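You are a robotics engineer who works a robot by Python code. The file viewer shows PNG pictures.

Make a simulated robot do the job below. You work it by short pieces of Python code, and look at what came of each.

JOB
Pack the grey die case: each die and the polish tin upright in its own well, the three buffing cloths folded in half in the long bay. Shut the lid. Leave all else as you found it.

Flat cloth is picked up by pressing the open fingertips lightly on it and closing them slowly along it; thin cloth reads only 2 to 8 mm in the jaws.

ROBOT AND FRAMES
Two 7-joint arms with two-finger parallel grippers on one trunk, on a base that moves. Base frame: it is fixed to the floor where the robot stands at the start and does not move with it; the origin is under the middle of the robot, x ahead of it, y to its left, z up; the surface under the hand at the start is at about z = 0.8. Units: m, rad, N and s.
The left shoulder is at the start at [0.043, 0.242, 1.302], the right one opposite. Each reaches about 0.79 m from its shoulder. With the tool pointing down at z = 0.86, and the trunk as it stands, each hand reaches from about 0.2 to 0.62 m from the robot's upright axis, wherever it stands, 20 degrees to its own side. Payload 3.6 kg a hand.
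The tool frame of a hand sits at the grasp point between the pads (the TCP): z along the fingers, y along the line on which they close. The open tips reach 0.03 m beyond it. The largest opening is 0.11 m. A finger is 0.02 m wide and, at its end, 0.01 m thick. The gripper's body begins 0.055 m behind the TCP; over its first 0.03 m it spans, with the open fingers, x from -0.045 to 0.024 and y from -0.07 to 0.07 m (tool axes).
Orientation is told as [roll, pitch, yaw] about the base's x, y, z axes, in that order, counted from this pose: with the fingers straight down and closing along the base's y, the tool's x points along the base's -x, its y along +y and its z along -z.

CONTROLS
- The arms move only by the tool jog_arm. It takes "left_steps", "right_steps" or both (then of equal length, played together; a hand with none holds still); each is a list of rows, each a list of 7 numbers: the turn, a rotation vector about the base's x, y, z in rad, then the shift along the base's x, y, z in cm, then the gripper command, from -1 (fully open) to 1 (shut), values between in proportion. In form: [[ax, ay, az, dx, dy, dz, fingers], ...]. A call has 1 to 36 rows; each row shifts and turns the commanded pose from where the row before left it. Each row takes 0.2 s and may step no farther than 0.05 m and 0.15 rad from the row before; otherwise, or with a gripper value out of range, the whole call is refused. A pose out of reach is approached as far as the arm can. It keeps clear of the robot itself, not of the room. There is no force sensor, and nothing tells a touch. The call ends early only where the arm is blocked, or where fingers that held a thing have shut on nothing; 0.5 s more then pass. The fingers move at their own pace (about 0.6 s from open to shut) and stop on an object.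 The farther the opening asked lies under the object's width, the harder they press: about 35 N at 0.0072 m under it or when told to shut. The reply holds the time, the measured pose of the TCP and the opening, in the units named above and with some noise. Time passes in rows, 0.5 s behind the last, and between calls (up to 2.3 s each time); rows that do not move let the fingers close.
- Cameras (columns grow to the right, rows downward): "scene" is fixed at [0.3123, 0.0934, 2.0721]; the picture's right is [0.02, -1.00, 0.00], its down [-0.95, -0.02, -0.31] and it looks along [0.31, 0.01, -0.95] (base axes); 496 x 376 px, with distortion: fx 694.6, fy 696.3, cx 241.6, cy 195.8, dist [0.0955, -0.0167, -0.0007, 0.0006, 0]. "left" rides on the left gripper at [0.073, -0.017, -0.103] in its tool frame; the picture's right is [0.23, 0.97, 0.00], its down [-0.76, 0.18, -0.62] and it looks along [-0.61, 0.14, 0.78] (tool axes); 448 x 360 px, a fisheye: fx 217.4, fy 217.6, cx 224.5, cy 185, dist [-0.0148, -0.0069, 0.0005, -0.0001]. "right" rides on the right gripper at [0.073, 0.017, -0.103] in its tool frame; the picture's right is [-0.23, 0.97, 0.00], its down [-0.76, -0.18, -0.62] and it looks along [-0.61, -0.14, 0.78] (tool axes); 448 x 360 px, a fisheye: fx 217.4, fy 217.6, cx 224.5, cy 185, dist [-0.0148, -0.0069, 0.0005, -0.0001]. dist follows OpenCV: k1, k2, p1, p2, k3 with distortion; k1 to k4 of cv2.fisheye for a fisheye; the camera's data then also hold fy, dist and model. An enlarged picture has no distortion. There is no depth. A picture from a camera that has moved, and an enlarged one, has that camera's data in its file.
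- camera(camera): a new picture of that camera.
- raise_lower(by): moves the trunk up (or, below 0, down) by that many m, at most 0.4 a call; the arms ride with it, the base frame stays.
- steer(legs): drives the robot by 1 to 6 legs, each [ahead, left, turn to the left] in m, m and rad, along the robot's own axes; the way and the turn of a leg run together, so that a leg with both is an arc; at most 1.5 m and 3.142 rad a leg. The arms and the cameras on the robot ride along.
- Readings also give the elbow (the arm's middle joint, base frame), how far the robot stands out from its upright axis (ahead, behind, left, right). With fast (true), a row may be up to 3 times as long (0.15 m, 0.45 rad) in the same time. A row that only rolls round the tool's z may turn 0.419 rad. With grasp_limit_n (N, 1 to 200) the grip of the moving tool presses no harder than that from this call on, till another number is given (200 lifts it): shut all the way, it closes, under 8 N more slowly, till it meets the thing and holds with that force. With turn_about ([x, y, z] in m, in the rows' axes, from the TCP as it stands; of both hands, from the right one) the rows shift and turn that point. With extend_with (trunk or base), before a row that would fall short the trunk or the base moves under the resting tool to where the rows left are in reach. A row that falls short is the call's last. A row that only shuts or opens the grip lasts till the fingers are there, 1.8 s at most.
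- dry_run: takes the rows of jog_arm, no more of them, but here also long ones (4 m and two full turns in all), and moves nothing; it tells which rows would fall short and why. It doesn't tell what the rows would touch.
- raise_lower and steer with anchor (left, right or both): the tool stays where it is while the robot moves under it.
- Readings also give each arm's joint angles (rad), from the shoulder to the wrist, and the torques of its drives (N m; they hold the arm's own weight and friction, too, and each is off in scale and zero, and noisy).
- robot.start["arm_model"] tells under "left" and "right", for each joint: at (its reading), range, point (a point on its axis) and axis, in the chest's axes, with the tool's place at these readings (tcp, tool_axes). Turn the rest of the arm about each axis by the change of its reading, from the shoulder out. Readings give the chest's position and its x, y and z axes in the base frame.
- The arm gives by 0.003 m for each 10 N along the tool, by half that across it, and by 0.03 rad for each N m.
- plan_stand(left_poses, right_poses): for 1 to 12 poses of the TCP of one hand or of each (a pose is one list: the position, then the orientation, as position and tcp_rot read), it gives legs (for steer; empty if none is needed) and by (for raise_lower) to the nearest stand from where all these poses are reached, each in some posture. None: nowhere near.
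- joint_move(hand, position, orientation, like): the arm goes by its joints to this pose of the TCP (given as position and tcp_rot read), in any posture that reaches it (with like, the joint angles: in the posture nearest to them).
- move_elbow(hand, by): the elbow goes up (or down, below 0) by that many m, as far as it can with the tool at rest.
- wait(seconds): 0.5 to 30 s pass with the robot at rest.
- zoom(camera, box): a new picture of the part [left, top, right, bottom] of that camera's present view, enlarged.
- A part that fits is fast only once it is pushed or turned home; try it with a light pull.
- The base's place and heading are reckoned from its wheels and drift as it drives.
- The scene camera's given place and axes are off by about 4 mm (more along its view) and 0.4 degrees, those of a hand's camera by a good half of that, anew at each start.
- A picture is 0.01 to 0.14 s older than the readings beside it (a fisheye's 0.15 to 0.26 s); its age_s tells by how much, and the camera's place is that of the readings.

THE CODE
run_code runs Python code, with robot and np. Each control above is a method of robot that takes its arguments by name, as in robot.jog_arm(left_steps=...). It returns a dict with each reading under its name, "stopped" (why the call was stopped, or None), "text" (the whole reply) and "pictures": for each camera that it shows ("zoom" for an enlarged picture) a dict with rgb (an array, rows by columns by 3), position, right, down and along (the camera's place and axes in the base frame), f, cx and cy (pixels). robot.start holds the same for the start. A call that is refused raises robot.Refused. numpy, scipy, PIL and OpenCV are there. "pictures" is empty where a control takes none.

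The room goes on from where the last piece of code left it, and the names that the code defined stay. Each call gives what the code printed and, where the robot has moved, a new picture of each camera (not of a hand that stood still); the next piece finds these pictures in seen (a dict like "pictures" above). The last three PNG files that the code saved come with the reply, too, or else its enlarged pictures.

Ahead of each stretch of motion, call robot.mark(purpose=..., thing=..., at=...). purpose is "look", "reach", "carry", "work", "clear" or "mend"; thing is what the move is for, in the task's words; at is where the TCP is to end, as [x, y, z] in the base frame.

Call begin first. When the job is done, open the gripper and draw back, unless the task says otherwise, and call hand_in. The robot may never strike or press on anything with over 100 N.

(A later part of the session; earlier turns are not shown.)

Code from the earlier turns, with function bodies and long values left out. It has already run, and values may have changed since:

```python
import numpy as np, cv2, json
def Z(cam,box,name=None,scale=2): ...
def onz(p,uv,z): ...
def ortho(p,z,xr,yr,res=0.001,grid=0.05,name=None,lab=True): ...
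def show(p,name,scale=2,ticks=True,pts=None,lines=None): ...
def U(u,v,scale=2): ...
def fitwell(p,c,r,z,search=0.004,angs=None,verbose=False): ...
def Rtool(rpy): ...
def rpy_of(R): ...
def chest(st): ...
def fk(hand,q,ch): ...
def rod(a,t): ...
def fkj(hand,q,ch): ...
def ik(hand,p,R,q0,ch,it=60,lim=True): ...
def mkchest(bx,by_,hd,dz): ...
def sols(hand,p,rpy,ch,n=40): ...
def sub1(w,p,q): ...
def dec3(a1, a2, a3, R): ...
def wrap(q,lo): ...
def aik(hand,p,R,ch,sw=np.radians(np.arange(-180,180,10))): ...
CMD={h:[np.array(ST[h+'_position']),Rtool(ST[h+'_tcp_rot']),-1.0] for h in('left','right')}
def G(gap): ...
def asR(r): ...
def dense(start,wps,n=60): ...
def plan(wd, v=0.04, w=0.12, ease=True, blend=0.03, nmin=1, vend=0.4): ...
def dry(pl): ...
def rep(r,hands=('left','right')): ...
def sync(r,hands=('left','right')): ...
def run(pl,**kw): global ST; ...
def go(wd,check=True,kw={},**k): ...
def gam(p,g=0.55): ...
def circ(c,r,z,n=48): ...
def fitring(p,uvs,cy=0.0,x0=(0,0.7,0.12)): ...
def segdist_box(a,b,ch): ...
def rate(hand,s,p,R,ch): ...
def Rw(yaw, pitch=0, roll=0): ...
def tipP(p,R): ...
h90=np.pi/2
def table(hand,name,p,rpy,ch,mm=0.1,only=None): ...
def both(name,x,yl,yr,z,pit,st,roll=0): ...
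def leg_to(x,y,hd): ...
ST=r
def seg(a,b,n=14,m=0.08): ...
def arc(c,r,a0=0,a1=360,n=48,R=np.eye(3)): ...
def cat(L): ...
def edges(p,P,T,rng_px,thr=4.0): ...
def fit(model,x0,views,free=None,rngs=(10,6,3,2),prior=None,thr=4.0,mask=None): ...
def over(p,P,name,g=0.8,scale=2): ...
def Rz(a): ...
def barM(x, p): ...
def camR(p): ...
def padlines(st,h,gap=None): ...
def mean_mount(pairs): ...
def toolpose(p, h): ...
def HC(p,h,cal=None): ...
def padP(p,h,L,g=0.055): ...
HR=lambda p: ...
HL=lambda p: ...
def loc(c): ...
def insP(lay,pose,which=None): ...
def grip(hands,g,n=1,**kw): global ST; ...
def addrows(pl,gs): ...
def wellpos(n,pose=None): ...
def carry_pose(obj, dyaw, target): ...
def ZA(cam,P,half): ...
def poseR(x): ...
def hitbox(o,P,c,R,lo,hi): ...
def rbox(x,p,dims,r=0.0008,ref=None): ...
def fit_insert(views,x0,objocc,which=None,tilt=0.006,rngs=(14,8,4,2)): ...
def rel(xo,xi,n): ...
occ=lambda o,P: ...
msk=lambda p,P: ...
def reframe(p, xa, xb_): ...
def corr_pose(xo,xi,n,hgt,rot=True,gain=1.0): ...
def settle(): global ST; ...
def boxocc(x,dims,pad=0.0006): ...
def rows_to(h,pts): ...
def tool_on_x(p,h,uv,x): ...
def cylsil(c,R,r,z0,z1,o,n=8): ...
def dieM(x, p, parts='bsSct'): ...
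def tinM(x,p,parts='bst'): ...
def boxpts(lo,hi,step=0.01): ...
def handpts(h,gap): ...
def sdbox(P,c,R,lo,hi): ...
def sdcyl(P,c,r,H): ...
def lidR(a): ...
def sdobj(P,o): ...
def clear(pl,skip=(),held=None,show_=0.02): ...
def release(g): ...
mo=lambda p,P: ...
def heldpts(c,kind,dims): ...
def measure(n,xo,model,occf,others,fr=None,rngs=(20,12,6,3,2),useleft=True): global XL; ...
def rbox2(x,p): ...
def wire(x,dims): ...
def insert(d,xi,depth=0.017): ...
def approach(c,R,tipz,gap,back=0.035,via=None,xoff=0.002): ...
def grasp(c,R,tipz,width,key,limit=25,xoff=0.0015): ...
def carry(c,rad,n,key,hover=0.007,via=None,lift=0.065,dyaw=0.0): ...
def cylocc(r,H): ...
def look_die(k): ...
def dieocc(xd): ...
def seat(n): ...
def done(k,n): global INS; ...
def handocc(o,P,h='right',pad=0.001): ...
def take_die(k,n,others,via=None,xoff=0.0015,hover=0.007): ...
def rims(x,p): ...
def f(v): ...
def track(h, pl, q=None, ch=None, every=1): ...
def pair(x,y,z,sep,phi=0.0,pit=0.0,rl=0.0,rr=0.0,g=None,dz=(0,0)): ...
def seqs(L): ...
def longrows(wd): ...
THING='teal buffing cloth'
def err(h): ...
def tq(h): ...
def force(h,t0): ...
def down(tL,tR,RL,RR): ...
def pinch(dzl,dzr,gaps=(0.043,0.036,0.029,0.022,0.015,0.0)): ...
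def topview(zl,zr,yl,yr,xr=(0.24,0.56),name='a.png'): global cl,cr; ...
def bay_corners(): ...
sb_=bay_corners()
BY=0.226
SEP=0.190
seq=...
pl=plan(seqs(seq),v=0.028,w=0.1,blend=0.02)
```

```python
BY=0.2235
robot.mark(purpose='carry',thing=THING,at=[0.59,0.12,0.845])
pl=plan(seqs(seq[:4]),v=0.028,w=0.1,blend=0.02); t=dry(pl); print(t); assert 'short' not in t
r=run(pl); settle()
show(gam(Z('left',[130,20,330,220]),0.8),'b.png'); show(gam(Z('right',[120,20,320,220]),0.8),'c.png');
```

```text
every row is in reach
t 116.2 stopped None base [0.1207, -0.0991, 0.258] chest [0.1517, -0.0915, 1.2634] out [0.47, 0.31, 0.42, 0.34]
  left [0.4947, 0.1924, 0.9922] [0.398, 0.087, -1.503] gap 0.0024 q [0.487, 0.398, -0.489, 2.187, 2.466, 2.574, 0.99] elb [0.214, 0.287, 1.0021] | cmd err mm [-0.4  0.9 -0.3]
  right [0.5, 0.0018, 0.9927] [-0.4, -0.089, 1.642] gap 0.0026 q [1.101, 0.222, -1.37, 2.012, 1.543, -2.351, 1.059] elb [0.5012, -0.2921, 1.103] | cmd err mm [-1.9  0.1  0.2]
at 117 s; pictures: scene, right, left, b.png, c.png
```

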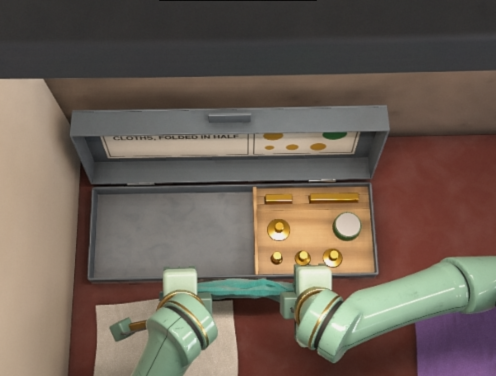

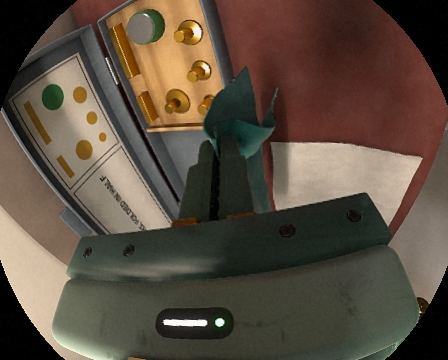

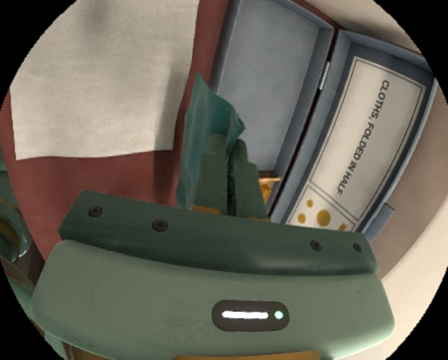

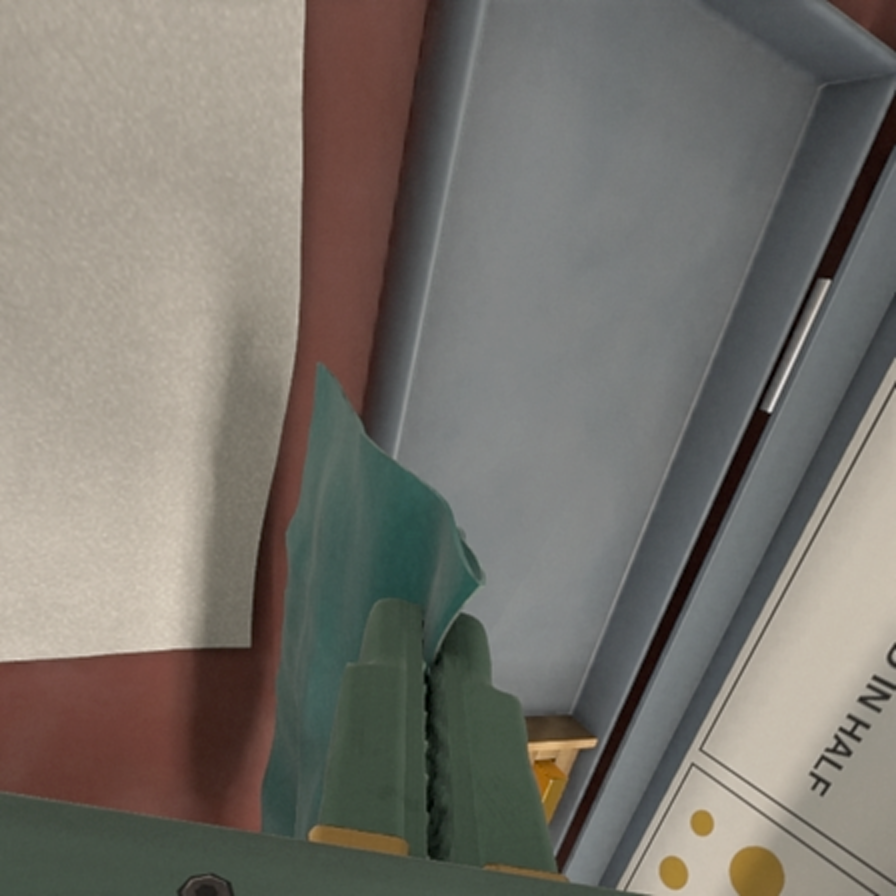

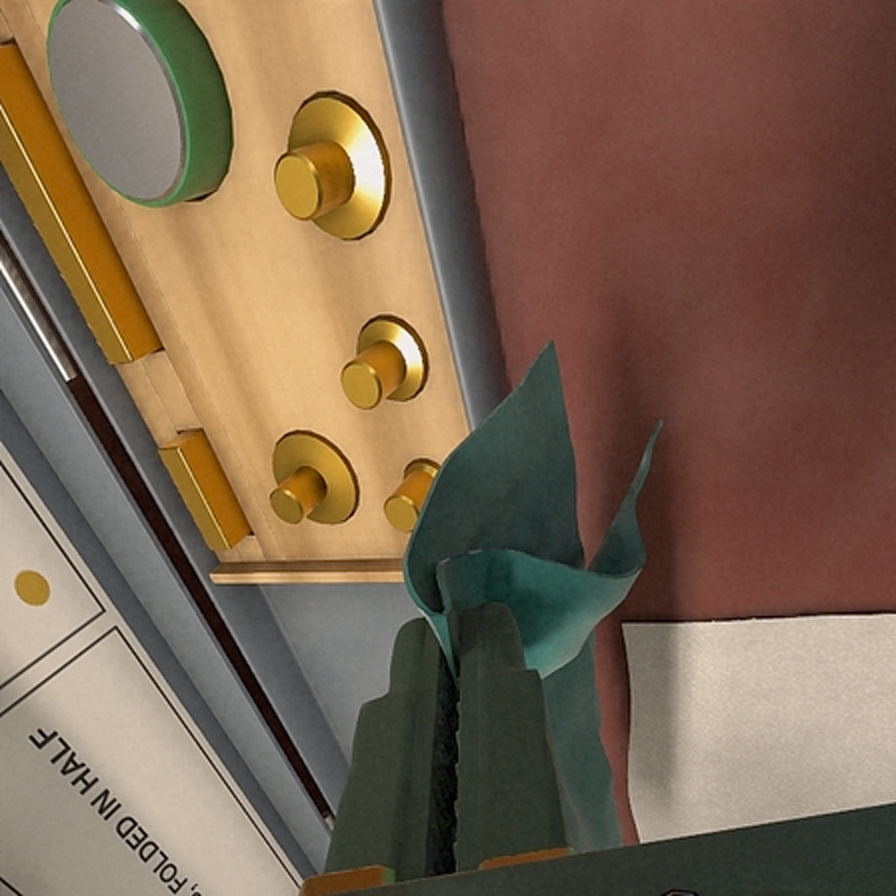

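```python
sc_=ZA('scene',[0.45,0.24,1.08],40); show(sc_,'a.png',pts=(handpts('left',0.002)['body']@Rtool(ST['left_tcp_rot']).T+ST['left_position'])[::3])
BY=0.2215; RLs=0.26; RRs=0.1
def bp(x,z,pit,g=None,dy=0.0): return pair(x,BY+dy+(x-0.636)*0.036,z,SEP,0.036,pit,RLs,RRs,g)
seqA=[bp(0.58,0.965,-0.5,dy=-0.015),bp(0.685,0.955,-0.55),bp(0.706,0.93,-0.55)]
seqB=[bp(0.69,0.895,-0.55),bp(0.65,0.852,-0.57),bp(0.609,0.819,-0.6)]
seqC=[bp(0.609,0.819,-0.6,G(0.02)),bp(0.597,0.827,-0.6,G(0.02)),bp(0.578,0.852,-0.6,G(0.02)),bp(0.565,0.89,-0.55,G(0.02))]
pl=plan(seqs(seqA+seqB+seqC),v=0.028,w=0.1,blend=0.0); print(len(pl['left']['rows']),dry(pl)); clear(pl,show_=0.03)
```

```text
20 every row is in reach
clearance mm (row): {'l/fing/table': (8.2, 15), 'l/fing/case': (6.4, 16), 'l/body/wall': (19.3, 9), 'r/fing/table': (9.5, 15), 'r/fing/case': (6.7, 16)}
at 117 s; pictures: scene, a.png
```

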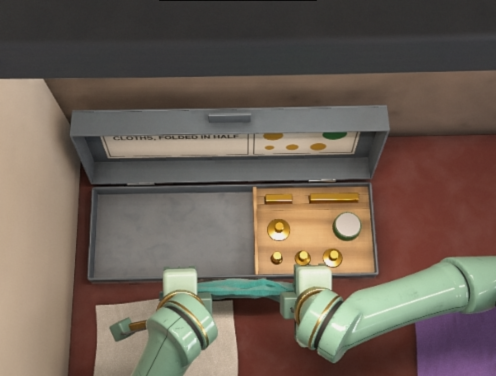

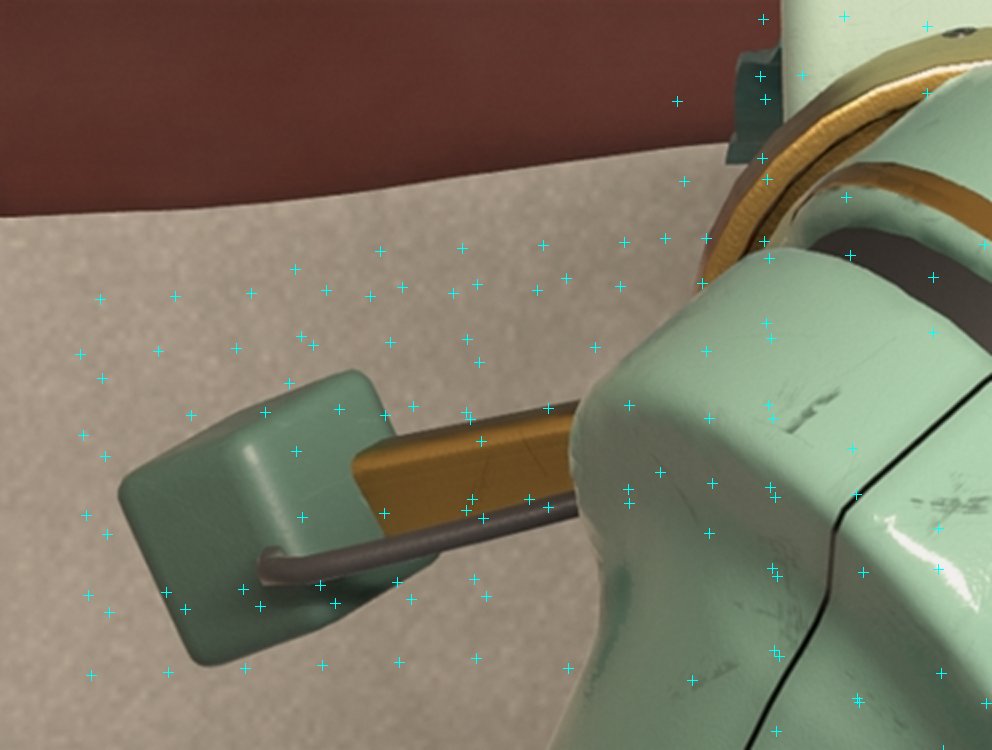

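```python
pl=plan(seqs(seqA),v=0.025,w=0.1,blend=0.02); t=dry(pl); print(t); assert 'short' not in t
r=run(pl); settle()
show(gam(Z('left',[110,10,330,220]),0.8),'b.png'); show(gam(Z('right',[120,10,340,220]),0.8),'c.png');
```

```text
every row is in reach
t 120.6 stopped None base [0.1207, -0.099, 0.258] chest [0.1519, -0.0912, 1.2629] out [0.68, 0.31, 0.34, 0.3]
  left [0.6872, 0.312, 0.9558] [0.562, 0.218, -1.395] gap 0.0024 q [0.768, 0.044, -0.113, 1.264, 2.564, 1.639, 1.018] elb [0.3179, 0.2131, 1.037] | cmd err mm [-0.5  1.3  1.1]
  right [0.6921, 0.1253, 0.9555] [-0.552, -0.086, 1.66] gap 0.0026 q [1.248, -0.206, -1.339, 0.812, 0.993, -1.468, 0.131] elb [0.4772, -0.1609, 1.1479] | cmd err mm [-1.8 -0.2  0.1]
at 121 s; pictures: scene, right, left, b.png, c.png
```

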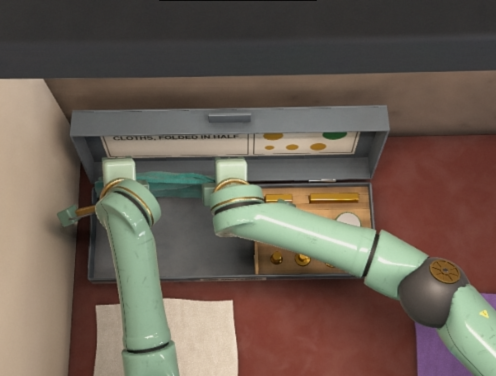

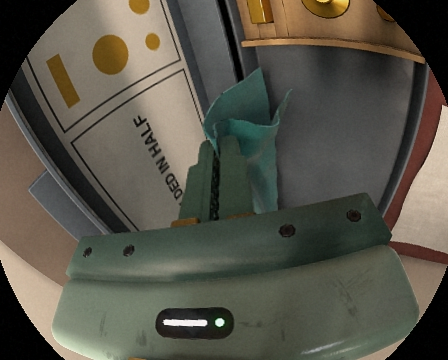

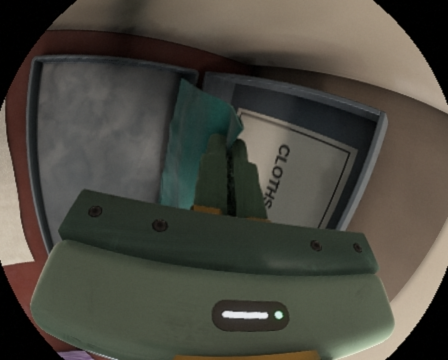

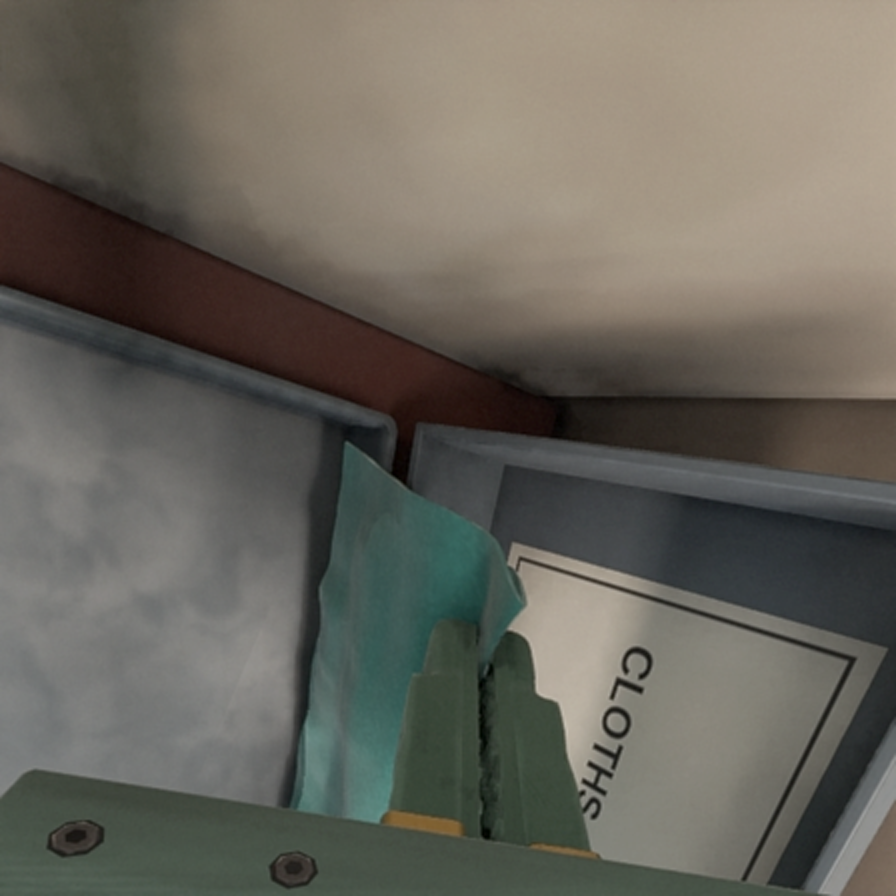

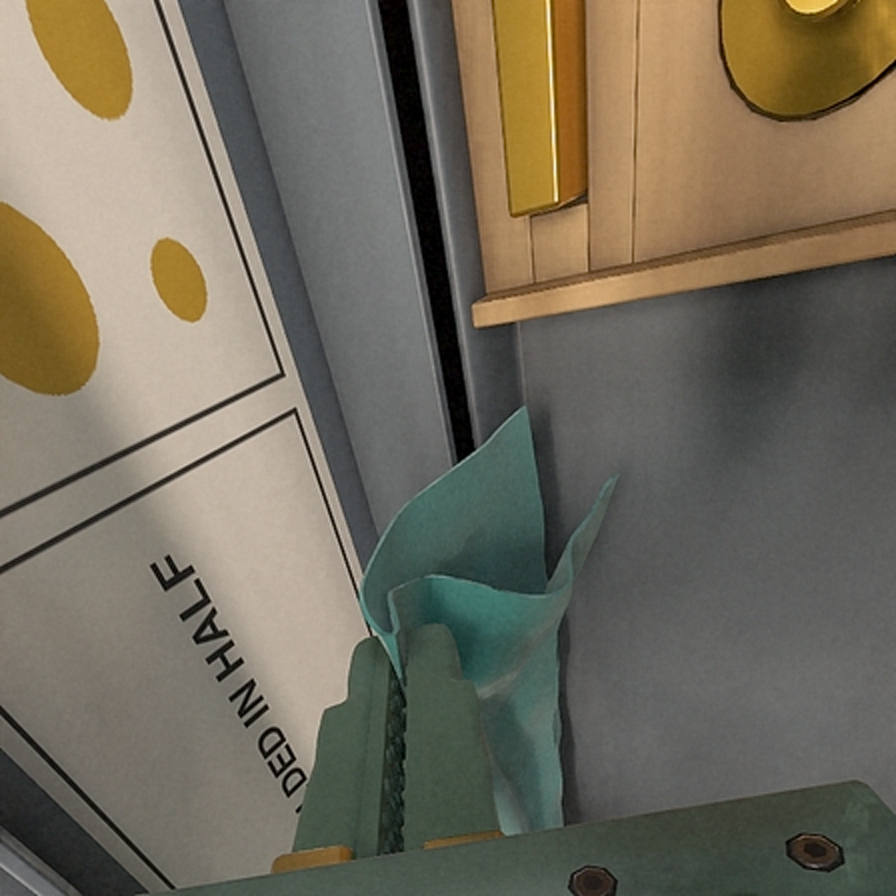

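```python
seqB=[bp(0.692,0.905,-0.55,dy=-0.006),bp(0.65,0.86,-0.57,dy=-0.006),bp(0.607,0.820,-0.6,dy=-0.006)]
pl=plan(seqs(seqB),v=0.016,w=0.1,blend=0.01); t=dry(pl); print(t); assert 'short' not in t
robot.mark(purpose='work',thing=THING,at=pl['right']['P'][-1].round(4).tolist())
r=run(pl); settle()
show(gam(Z('left',[140,30,380,270]),0.8),'b.png'); show(gam(Z('right',[70,30,310,270]),0.8),'c.png')
def bayview(name='a.png',z=0.808):
    s=ZA('scene',[0.64,0.225,0.82],100); ortho(s,z,(0.52,0.76),(0.03,0.41),res=0.0004,grid=0.02,name=name); return s
s_=bayview()
```

```text
every row is in reach
t 123.8 stopped None base [0.1207, -0.099, 0.258] chest [0.1519, -0.0912, 1.263] out [0.58, 0.31, 0.36, 0.3]
  left [0.587, 0.3026, 0.845] [0.611, 0.213, -1.387] gap 0.0024 q [0.33, 0.044, -0.038, 1.543, 2.639, 1.372, 1.094] elb [0.205, 0.185, 0.9658] | cmd err mm [-0.5  1.5  1.1]
  right [0.5916, 0.1165, 0.8449] [-0.602, -0.08, 1.667] gap 0.0026 q [0.998, -0.159, -1.534, 1.038, 0.742, -1.485, 0.463] elb [0.4451, -0.1831, 1.076] | cmd err mm [-2.1  0.6  0.3]
at 124 s; pictures: scene, right, left, b.png, c.png, a.png
```

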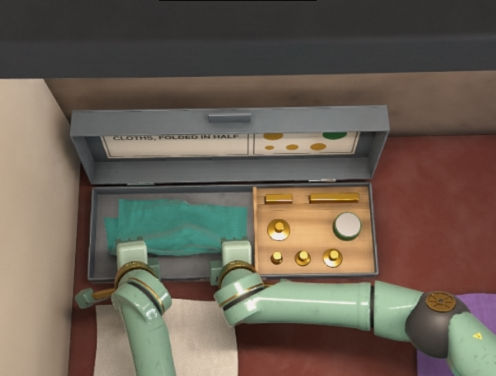

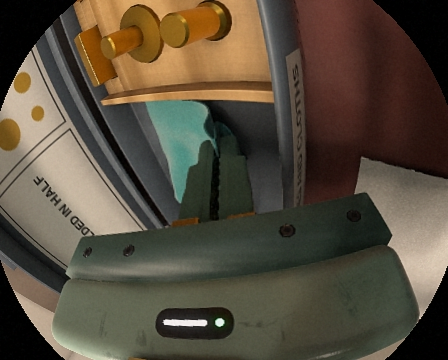

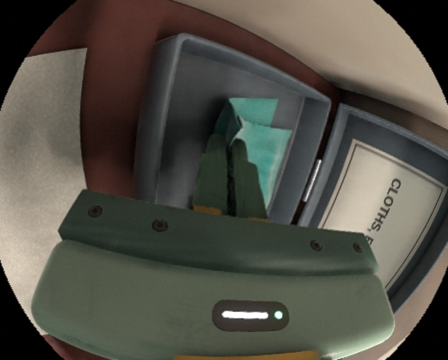

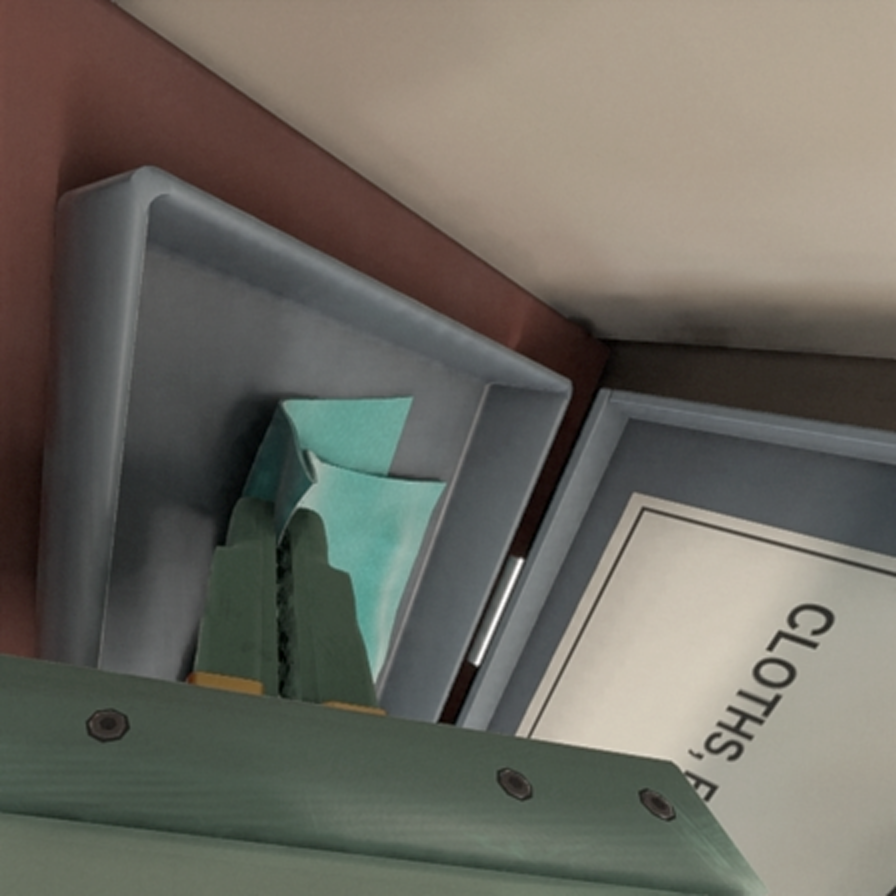

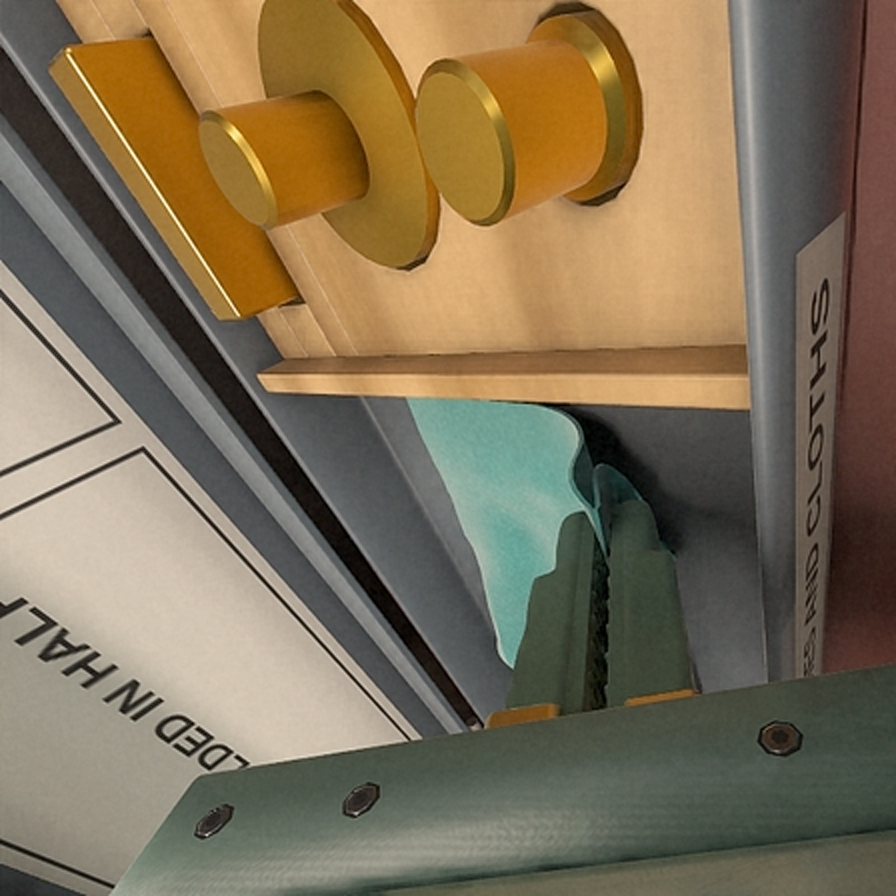

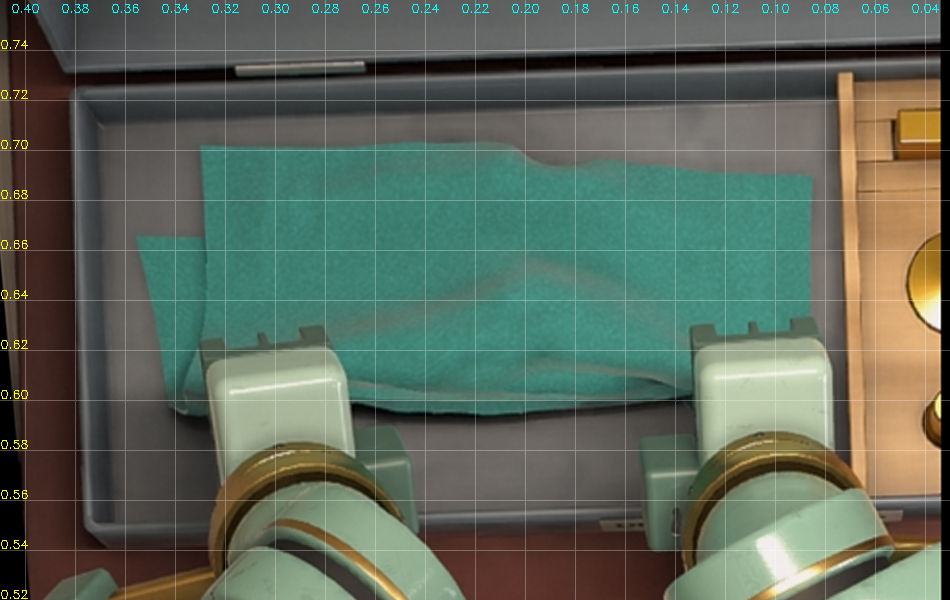

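```python
RLs=0.22
seqB=[bp(0.66,0.878,-0.57,dy=-0.004),bp(0.718,0.928,-0.55,dy=-0.003)]
seqB2=[bp(0.706,0.903,-0.55,dy=-0.003),bp(0.667,0.856,-0.57,dy=-0.003),bp(0.630,0.818,-0.6,dy=-0.003),bp(0.607,0.816,-0.6,dy=-0.003)]
pl=plan(seqs(seqB),v=0.022,w=0.1,blend=0.01); t=dry(pl); print(t); clear(pl,show_=0.02); assert 'short' not in t
robot.mark(purpose='mend',thing=THING,at=seqB2[-1]['right'][0].round(4).tolist())
r=run(pl)
pl=plan(seqs(seqB2),v=0.015,w=0.1,blend=0.006); t=dry(pl); print(t); clear(pl,show_=0.02); assert 'short' not in t
r=run(pl); settle()
show(gam(Z('left',[140,30,380,270]),0.8),'b.png'); show(gam(Z('right',[70,30,310,270]),0.8),'c.png'); s_=bayview()
```

```text
every row is in reach
clearance mm (row): {'l/fing/lid': (14.9, 8), 'l/fing/table': (15.8, 0), 'l/body/wall': (16.7, 8), 'r/fing/lid': (15.4, 8), 'r/fing/table': (17.1, 0)}
t 126.6 stopped None base [0.1207, -0.099, 0.258] chest [0.1519, -0.0913, 1.2637] out [0.69, 0.31, 0.34, 0.31]
  left [0.699, 0.3106, 0.9535] [0.562, 0.185, -1.417] gap 0.0024 q [0.801, 0.0, -0.042, 1.19, 2.576, 1.583, 0.979] elb [0.3279, 0.2041, 1.045] | cmd err mm [-0.5  1.3  0.5]
  right [0.7035, 0.1231, 0.9532] [-0.555, -0.08, 1.662] gap 0.0026 q [1.253, -0.225, -1.328, 0.738, 0.977, -1.417, 0.072] elb [0.4749, -0.1559, 1.151] | cmd err mm [-2.4  0.1 -0.2]
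every row is in reach
clearance mm (row): {'l/fing/lid': (15.6, 0), 'l/fing/table': (9.6, 12), 'l/fing/case': (19.1, 12), 'l/body/wall': (16.7, 0), 'r/fing/lid': (16.2, 0), 'r/fing/table': (10.5, 12), 'r/fing/case': (19.3, 12)}
t 130.1 stopped None base [0.1207, -0.099, 0.258] chest [0.1518, -0.0913, 1.2634] out [0.58, 0.31, 0.36, 0.3]
  left [0.5864, 0.3065, 0.8412] [0.609, 0.184, -1.412] gap 0.0024 q [0.33, 0.002, 0.042, 1.531, 2.681, 1.349, 0.997] elb [0.2078, 0.1749, 0.966] | cmd err mm [-0.9  1.2  1. ]
  right [0.5918, 0.1194, 0.8407] [-0.597, -0.082, 1.667] gap 0.0026 q [0.984, -0.176, -1.52, 1.0, 0.723, -1.461, 0.438] elb [0.4402, -0.1791, 1.075] | cmd err mm [-1.9  0.5  0.1]
at 131 s; pictures: scene, right, left, b.png, c.png, a.png
```

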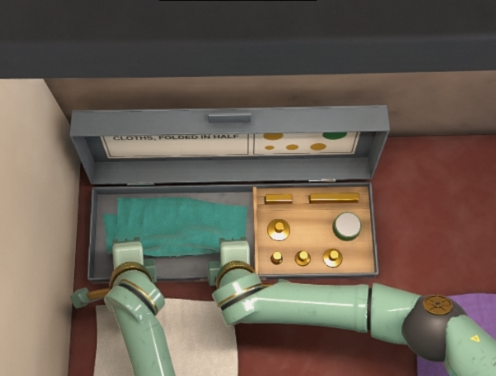

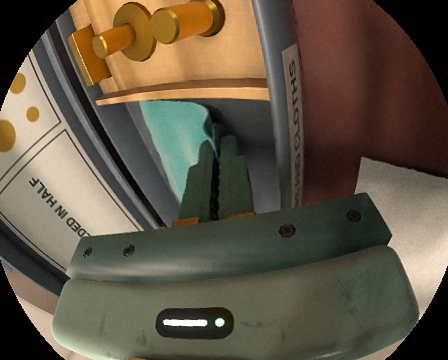

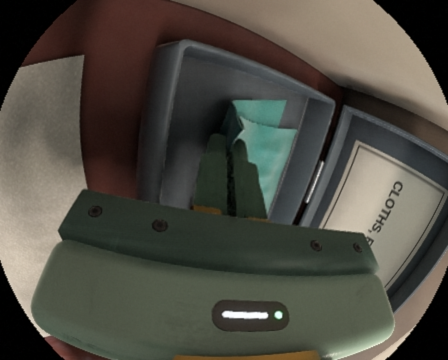

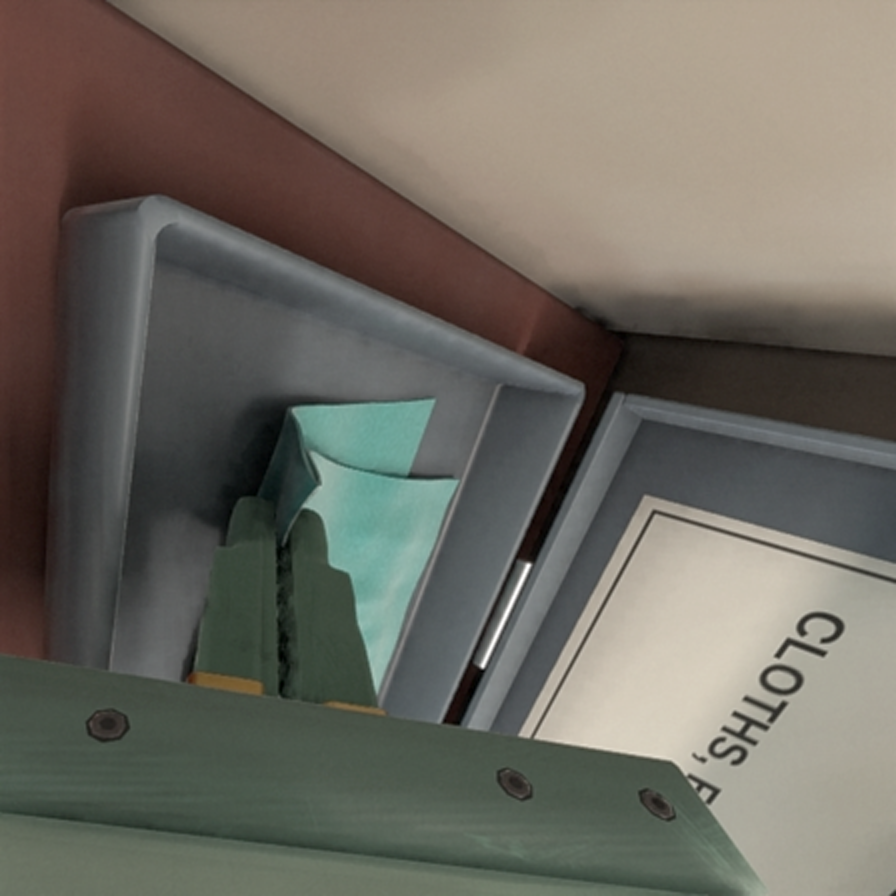

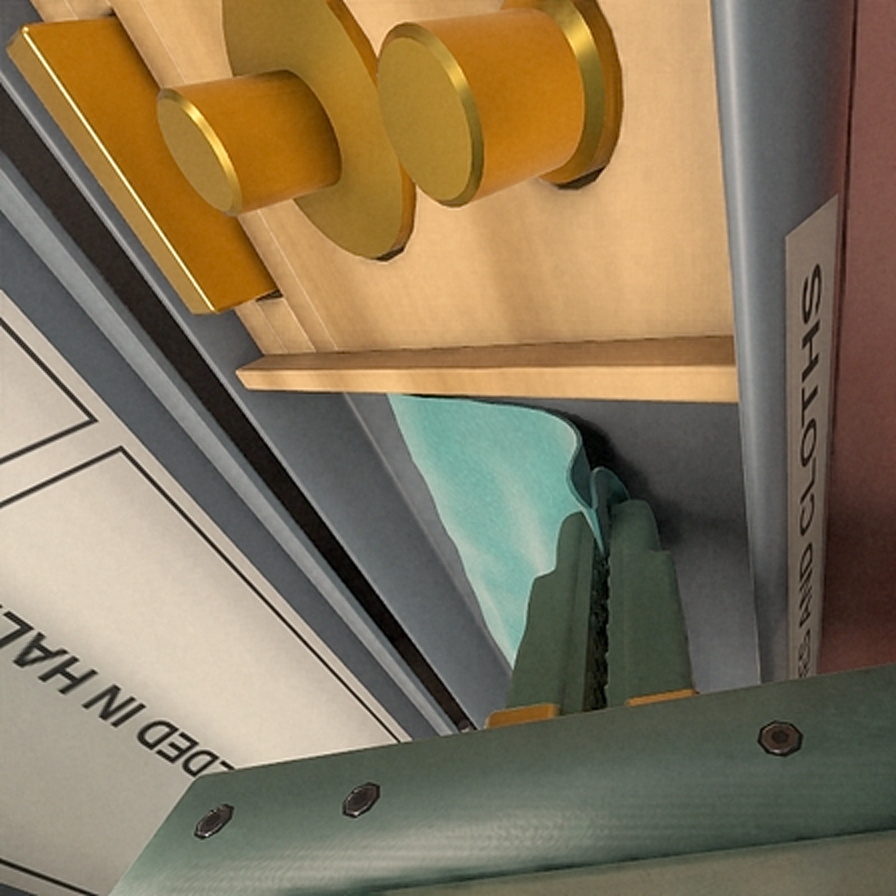

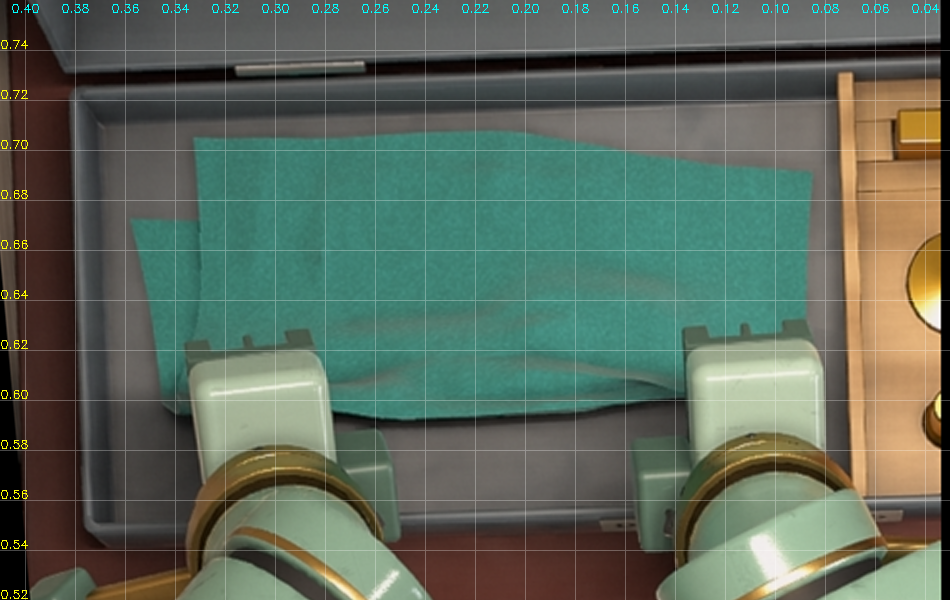

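```python
g=G(0.02)
seqC=[bp(0.598,0.824,-0.6,g,dy=-0.003),bp(0.579,0.850,-0.6,g,dy=-0.003),bp(0.555,0.885,-0.55,g,dy=-0.003),bp(0.50,0.89,-0.35,g,dy=-0.003)]
robot.mark(purpose='clear',thing=THING,at=seqC[-1]['right'][0].round(4).tolist())
r=grip(['left','right'],g)
pl=plan(seqs(seqC),v=0.02,w=0.1,blend=0.005); t=dry(pl); print(t); clear(pl,show_=0.02); assert 'short' not in t
r=run(pl); settle(); s_=bayview()
show(gam(ZA('left',[0.62,0.29,0.81],70),0.8),'b.png'); show(gam(ZA('right',[0.62,0.14,0.81],70),0.8),'c.png');
```

```text
t 131.2 stopped None base [0.1207, -0.099, 0.258] chest [0.1515, -0.0913, 1.2634] out [0.59, 0.31, 0.36, 0.3]
  left [0.5867, 0.3068, 0.8409] [0.609, 0.184, -1.412] gap 0.0204 q [0.332, 0.002, 0.044, 1.525, 2.681, 1.347, 0.998] elb [0.2081, 0.176, 0.9662] | cmd err mm [-0.6  1.5  0.7]
  right [0.5909, 0.119, 0.841] [-0.604, -0.082, 1.667] gap 0.0194 q [0.983, -0.173, -1.522, 1.007, 0.717, -1.464, 0.445] elb [0.4402, -0.18, 1.0739] | cmd err mm [-2.8  0.1  0.4]
every row is in reach
clearance mm (row): {'l/fing/table': (6.0, 0), 'l/fing/case': (5.7, 1), 'l/body/wall': (17.4, 0), 'r/fing/table': (6.9, 0), 'r/fing/case': (5.9, 1)}
t 133.5 stopped None base [0.1207, -0.0991, 0.258] chest [0.1516, -0.0914, 1.2633] out [0.49, 0.31, 0.39, 0.3]
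  left [0.4861, 0.3026, 0.9189] [0.356, 0.208, -1.461] gap 0.0204 q [0.251, 0.283, -0.115, 1.998, 2.478, 2.196, 0.78] elb [0.1621, 0.2479, 0.97] | cmd err mm [-0.7  1.   1.4]
  right [0.4908, 0.1153, 0.9185] [-0.351, -0.089, 1.642] gap 0.0197 q [0.913, -0.141, -1.319, 1.456, 1.124, -2.075, 0.695] elb [0.435, -0.192, 1.06] | cmd err mm [-2.5 -0.   0.5]
at 134 s; pictures: scene, right, left, a.png, b.png, c.png
```

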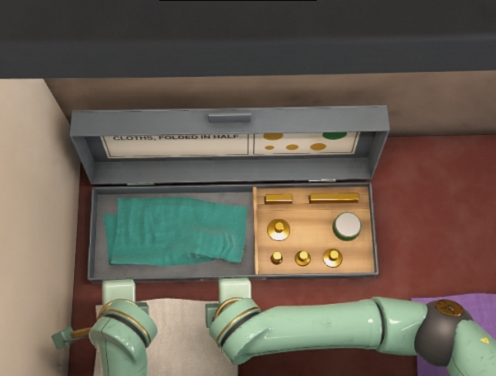

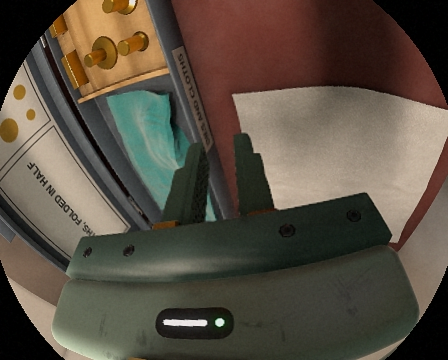

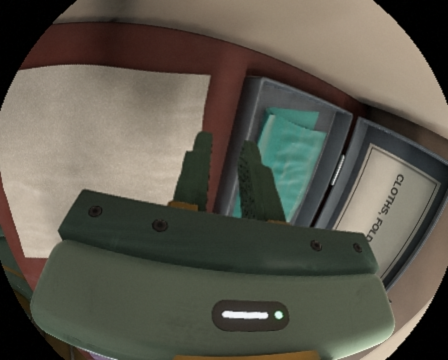

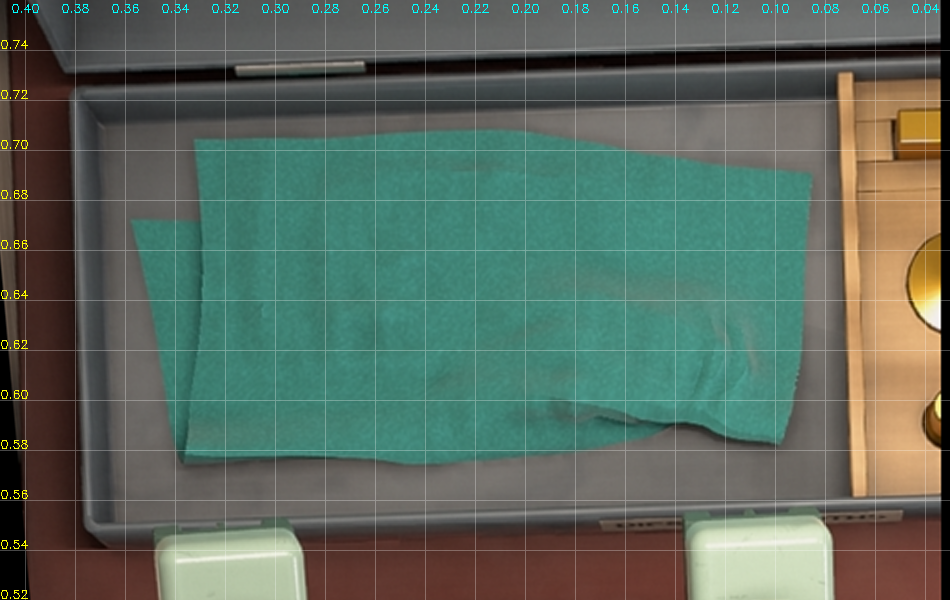

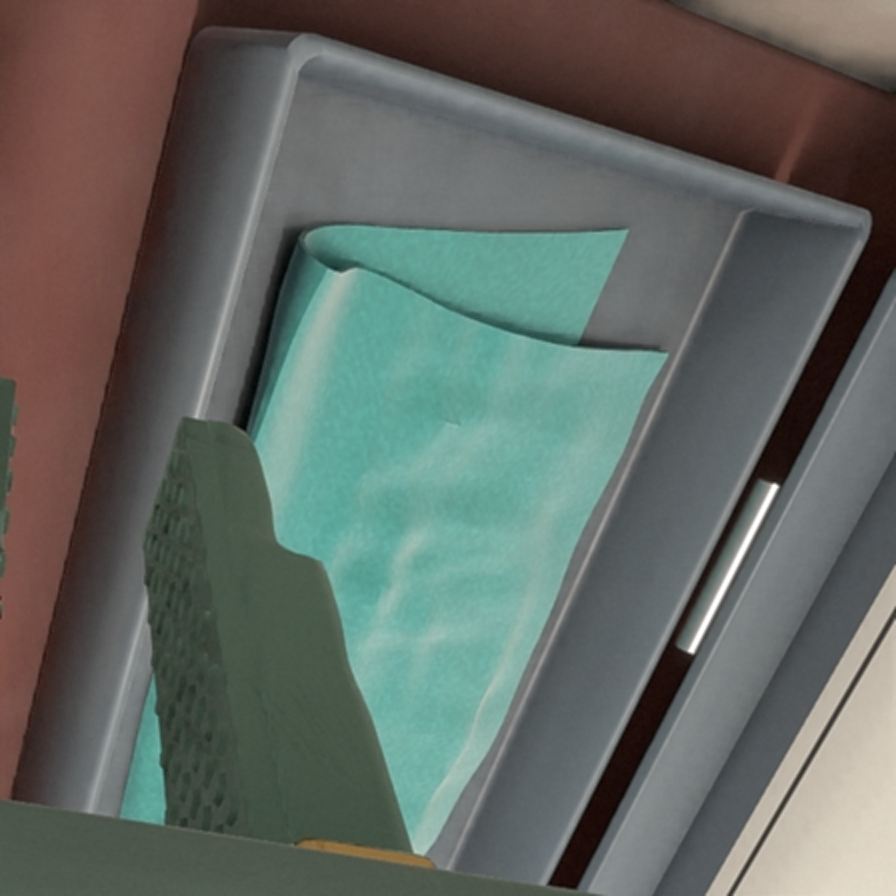

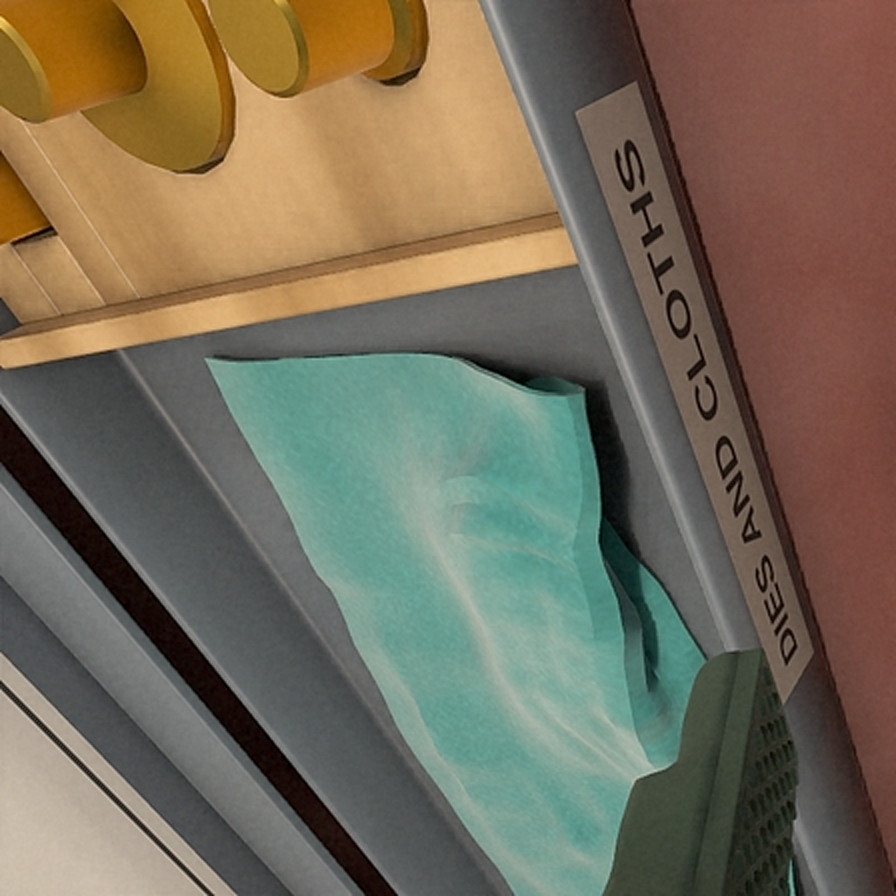

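```python
Rd=Rz(0.036)@Rw(-h90,-0.47,0.3)
fp=handpts('left',0.0)['fing']@Rd.T; low=fp[fp[:,2].argmin()]; print('lowest corner from TCP',low)
C=lambda x,y,z: np.array([x,y,z])-low
w=[(C(0.62,0.29,0.875),Rd,G(0.004)),(C(0.684,0.288,0.84),Rd,1.0),(C(0.688,0.288,0.812),Rd,1.0)]
pl=plan({'left':w},v=0.035,blend=0.01); print(dry(pl)); clear(pl,show_=0.03)
pl2=plan({'left':w+[(C(0.688,0.288,0.801),Rd,1.0),(C(0.673,0.311,0.801),Rd,1.0),(C(0.668,0.309,0.84),Rd,1.0)]},v=0.02,blend=0.0); print(dry(pl2)); clear(pl2,show_=0.03)
```

```text
lowest corner from TCP [ 0.0054 -0.0005 -0.0327]
every row is in reach
clearance mm (row): {'l/fing/lid': (23.0, 6), 'l/fing/table': (13.0, 7), 'l/fing/case': (13.0, 7), 'l/body/lid': (23.5, 7), 'l/body/wall': (18.5, 0)}
every row is in reach
clearance mm (row): {'l/fing/lid': (23.0, 11), 'l/fing/table': (2.0, 12), 'l/fing/case': (13.4, 11), 'l/body/lid': (24.3, 11), 'l/body/wall': (18.2, 0)}
at 134 s; pictures: scene
```

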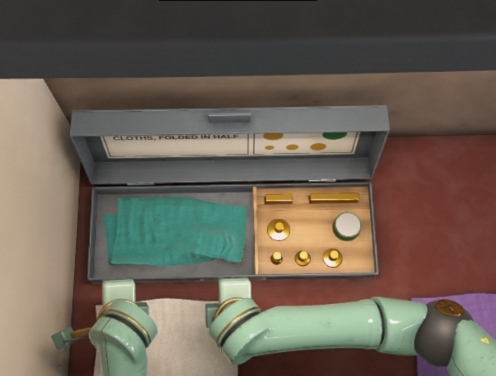

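```python
robot.mark(purpose='mend',thing=THING,at=C(0.673,0.311,0.8).round(4).tolist())
r=run(pl); t0={'left':tq('left')}; print(err('left'))
r=run(rows_to('left',[(C(0.688,0.288,0.805),None,None),(C(0.688,0.288,0.8),None,None)])); settle(); print(err('left'),force('left',t0['left']))
show(gam(Z('left',[140,60,320,240]),0.8),'b.png');
```

```text
t 135.9 stopped None base [0.1207, -0.0991, 0.258] chest [0.1518, -0.0913, 1.2635] out [0.67, 0.31, 0.31, 0.3]
  left [0.6826, 0.2897, 0.8461] [0.487, 0.267, -1.395] gap 0.0 q [0.735, -0.061, -0.063, 0.942, 2.499, 1.302, 1.204] elb [0.3179, 0.1811, 1.0311] | cmd err mm [0.  1.2 1.4]
[0.     0.0012 0.0014]
t 136.6 stopped None base [0.1207, -0.0991, 0.258] chest [0.1518, -0.0914, 1.2635] out [0.67, 0.31, 0.31, 0.3]
  left [0.6825, 0.2896, 0.8333] [0.489, 0.269, -1.394] gap 0.0 q [0.738, -0.066, -0.051, 0.892, 2.505, 1.244, 1.232] elb [0.319, 0.18, 1.0321] | cmd err mm [-0.1  1.1  0.6]
[-0.0001  0.001   0.0009] -0.5198979756239389
at 137 s; pictures: scene, left, b.png
```

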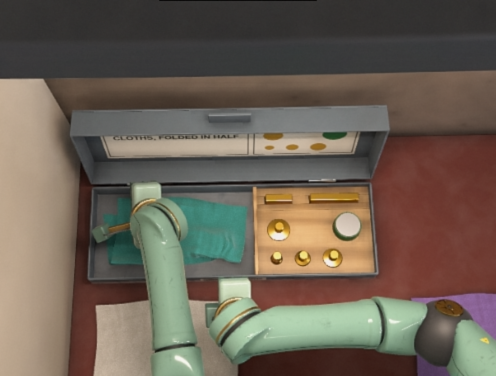

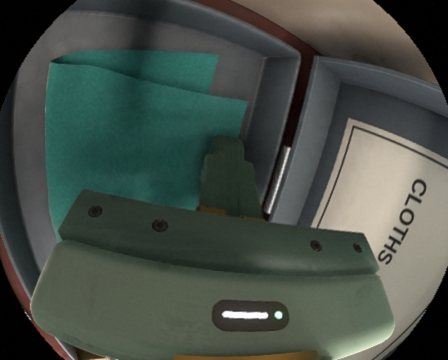

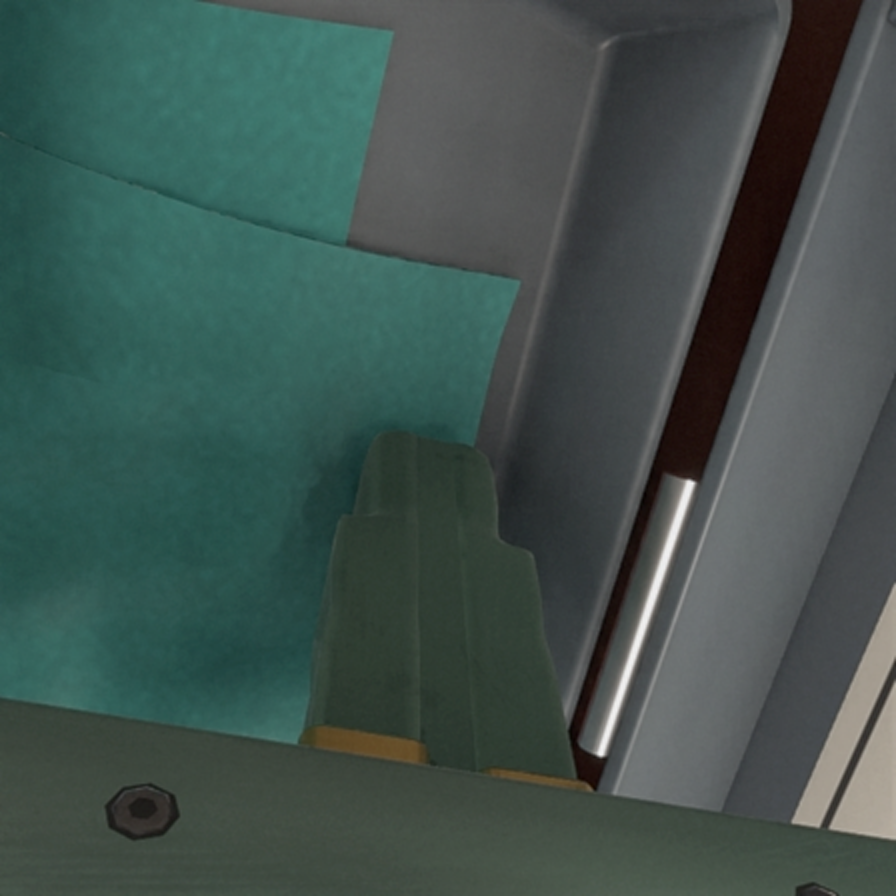

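```python
v=HL(Z('left',[140,60,320,240]))
for z in(0.796,0.80,0.804): a=onz(v,U(520,280),z);b=onz(v,U(393,31),z); print(z,a,b,np.linalg.norm(a-b))
r=run(rows_to('left',[(C(0.688,0.288,0.796),None,None)])); settle(); print(err('left'),force('left',t0['left']))
```

```text
0.796 [0.7123 0.336  0.796 ] [0.6785 0.3626 0.796 ] 0.043072738696945584
0.8 [0.7094 0.3357 0.8   ] [0.6765 0.3615 0.8   ] 0.04180102529987513
0.804 [0.7064 0.3354 0.804 ] [0.6745 0.3604 0.804 ] 0.040529311902804795
t 137.6 stopped None base [0.1207, -0.0991, 0.258] chest [0.1509, -0.0919, 1.2638] out [0.67, 0.31, 0.31, 0.3]
  left [0.6823, 0.2895, 0.8329] [0.494, 0.269, -1.394] gap 0.0 q [0.738, -0.068, -0.047, 0.887, 2.505, 1.232, 1.237] elb [0.319, 0.18, 1.0321] | cmd err mm [-0.3  1.   4.2]
[-0.0002  0.001   0.0042] 5.456540195651028
at 138 s; pictures: scene, 433_zoom.png
```

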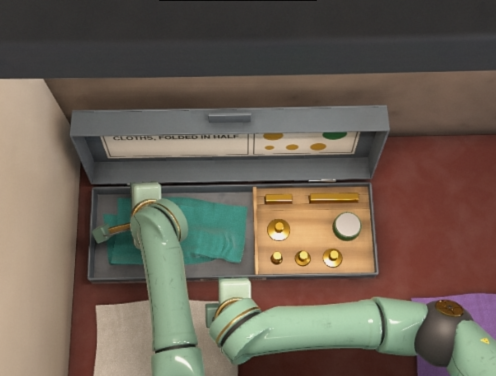

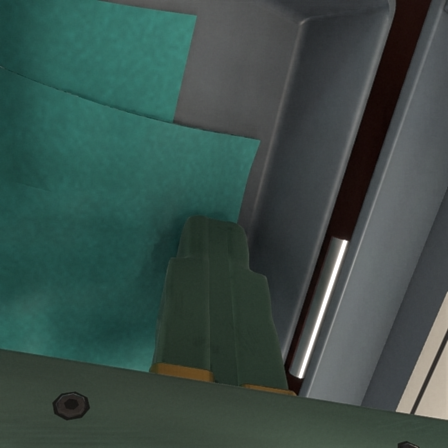

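```python
r=run(rows_to('left',[(C(0.688-0.016*t,0.288+0.024*t,0.7968),None,None) for t in(0.1,0.28,0.5,0.72,0.9,1.0)])); settle()
show(gam(Z('left',[40,20,320,300]),0.8),'b.png'); s_=bayview()
```

```text
t 139.6 stopped None base [0.1207, -0.099, 0.258] chest [0.1517, -0.0919, 1.2635] out [0.66, 0.31, 0.34, 0.3]
  left [0.6675, 0.3119, 0.833] [0.494, 0.265, -1.396] gap 0.0 q [0.691, -0.012, -0.054, 0.977, 2.562, 1.269, 1.182] elb [0.3038, 0.1929, 1.0209] | cmd err mm [ 0.9 -0.6  3.5]
at 140 s; pictures: scene, left, b.png, a.png
```

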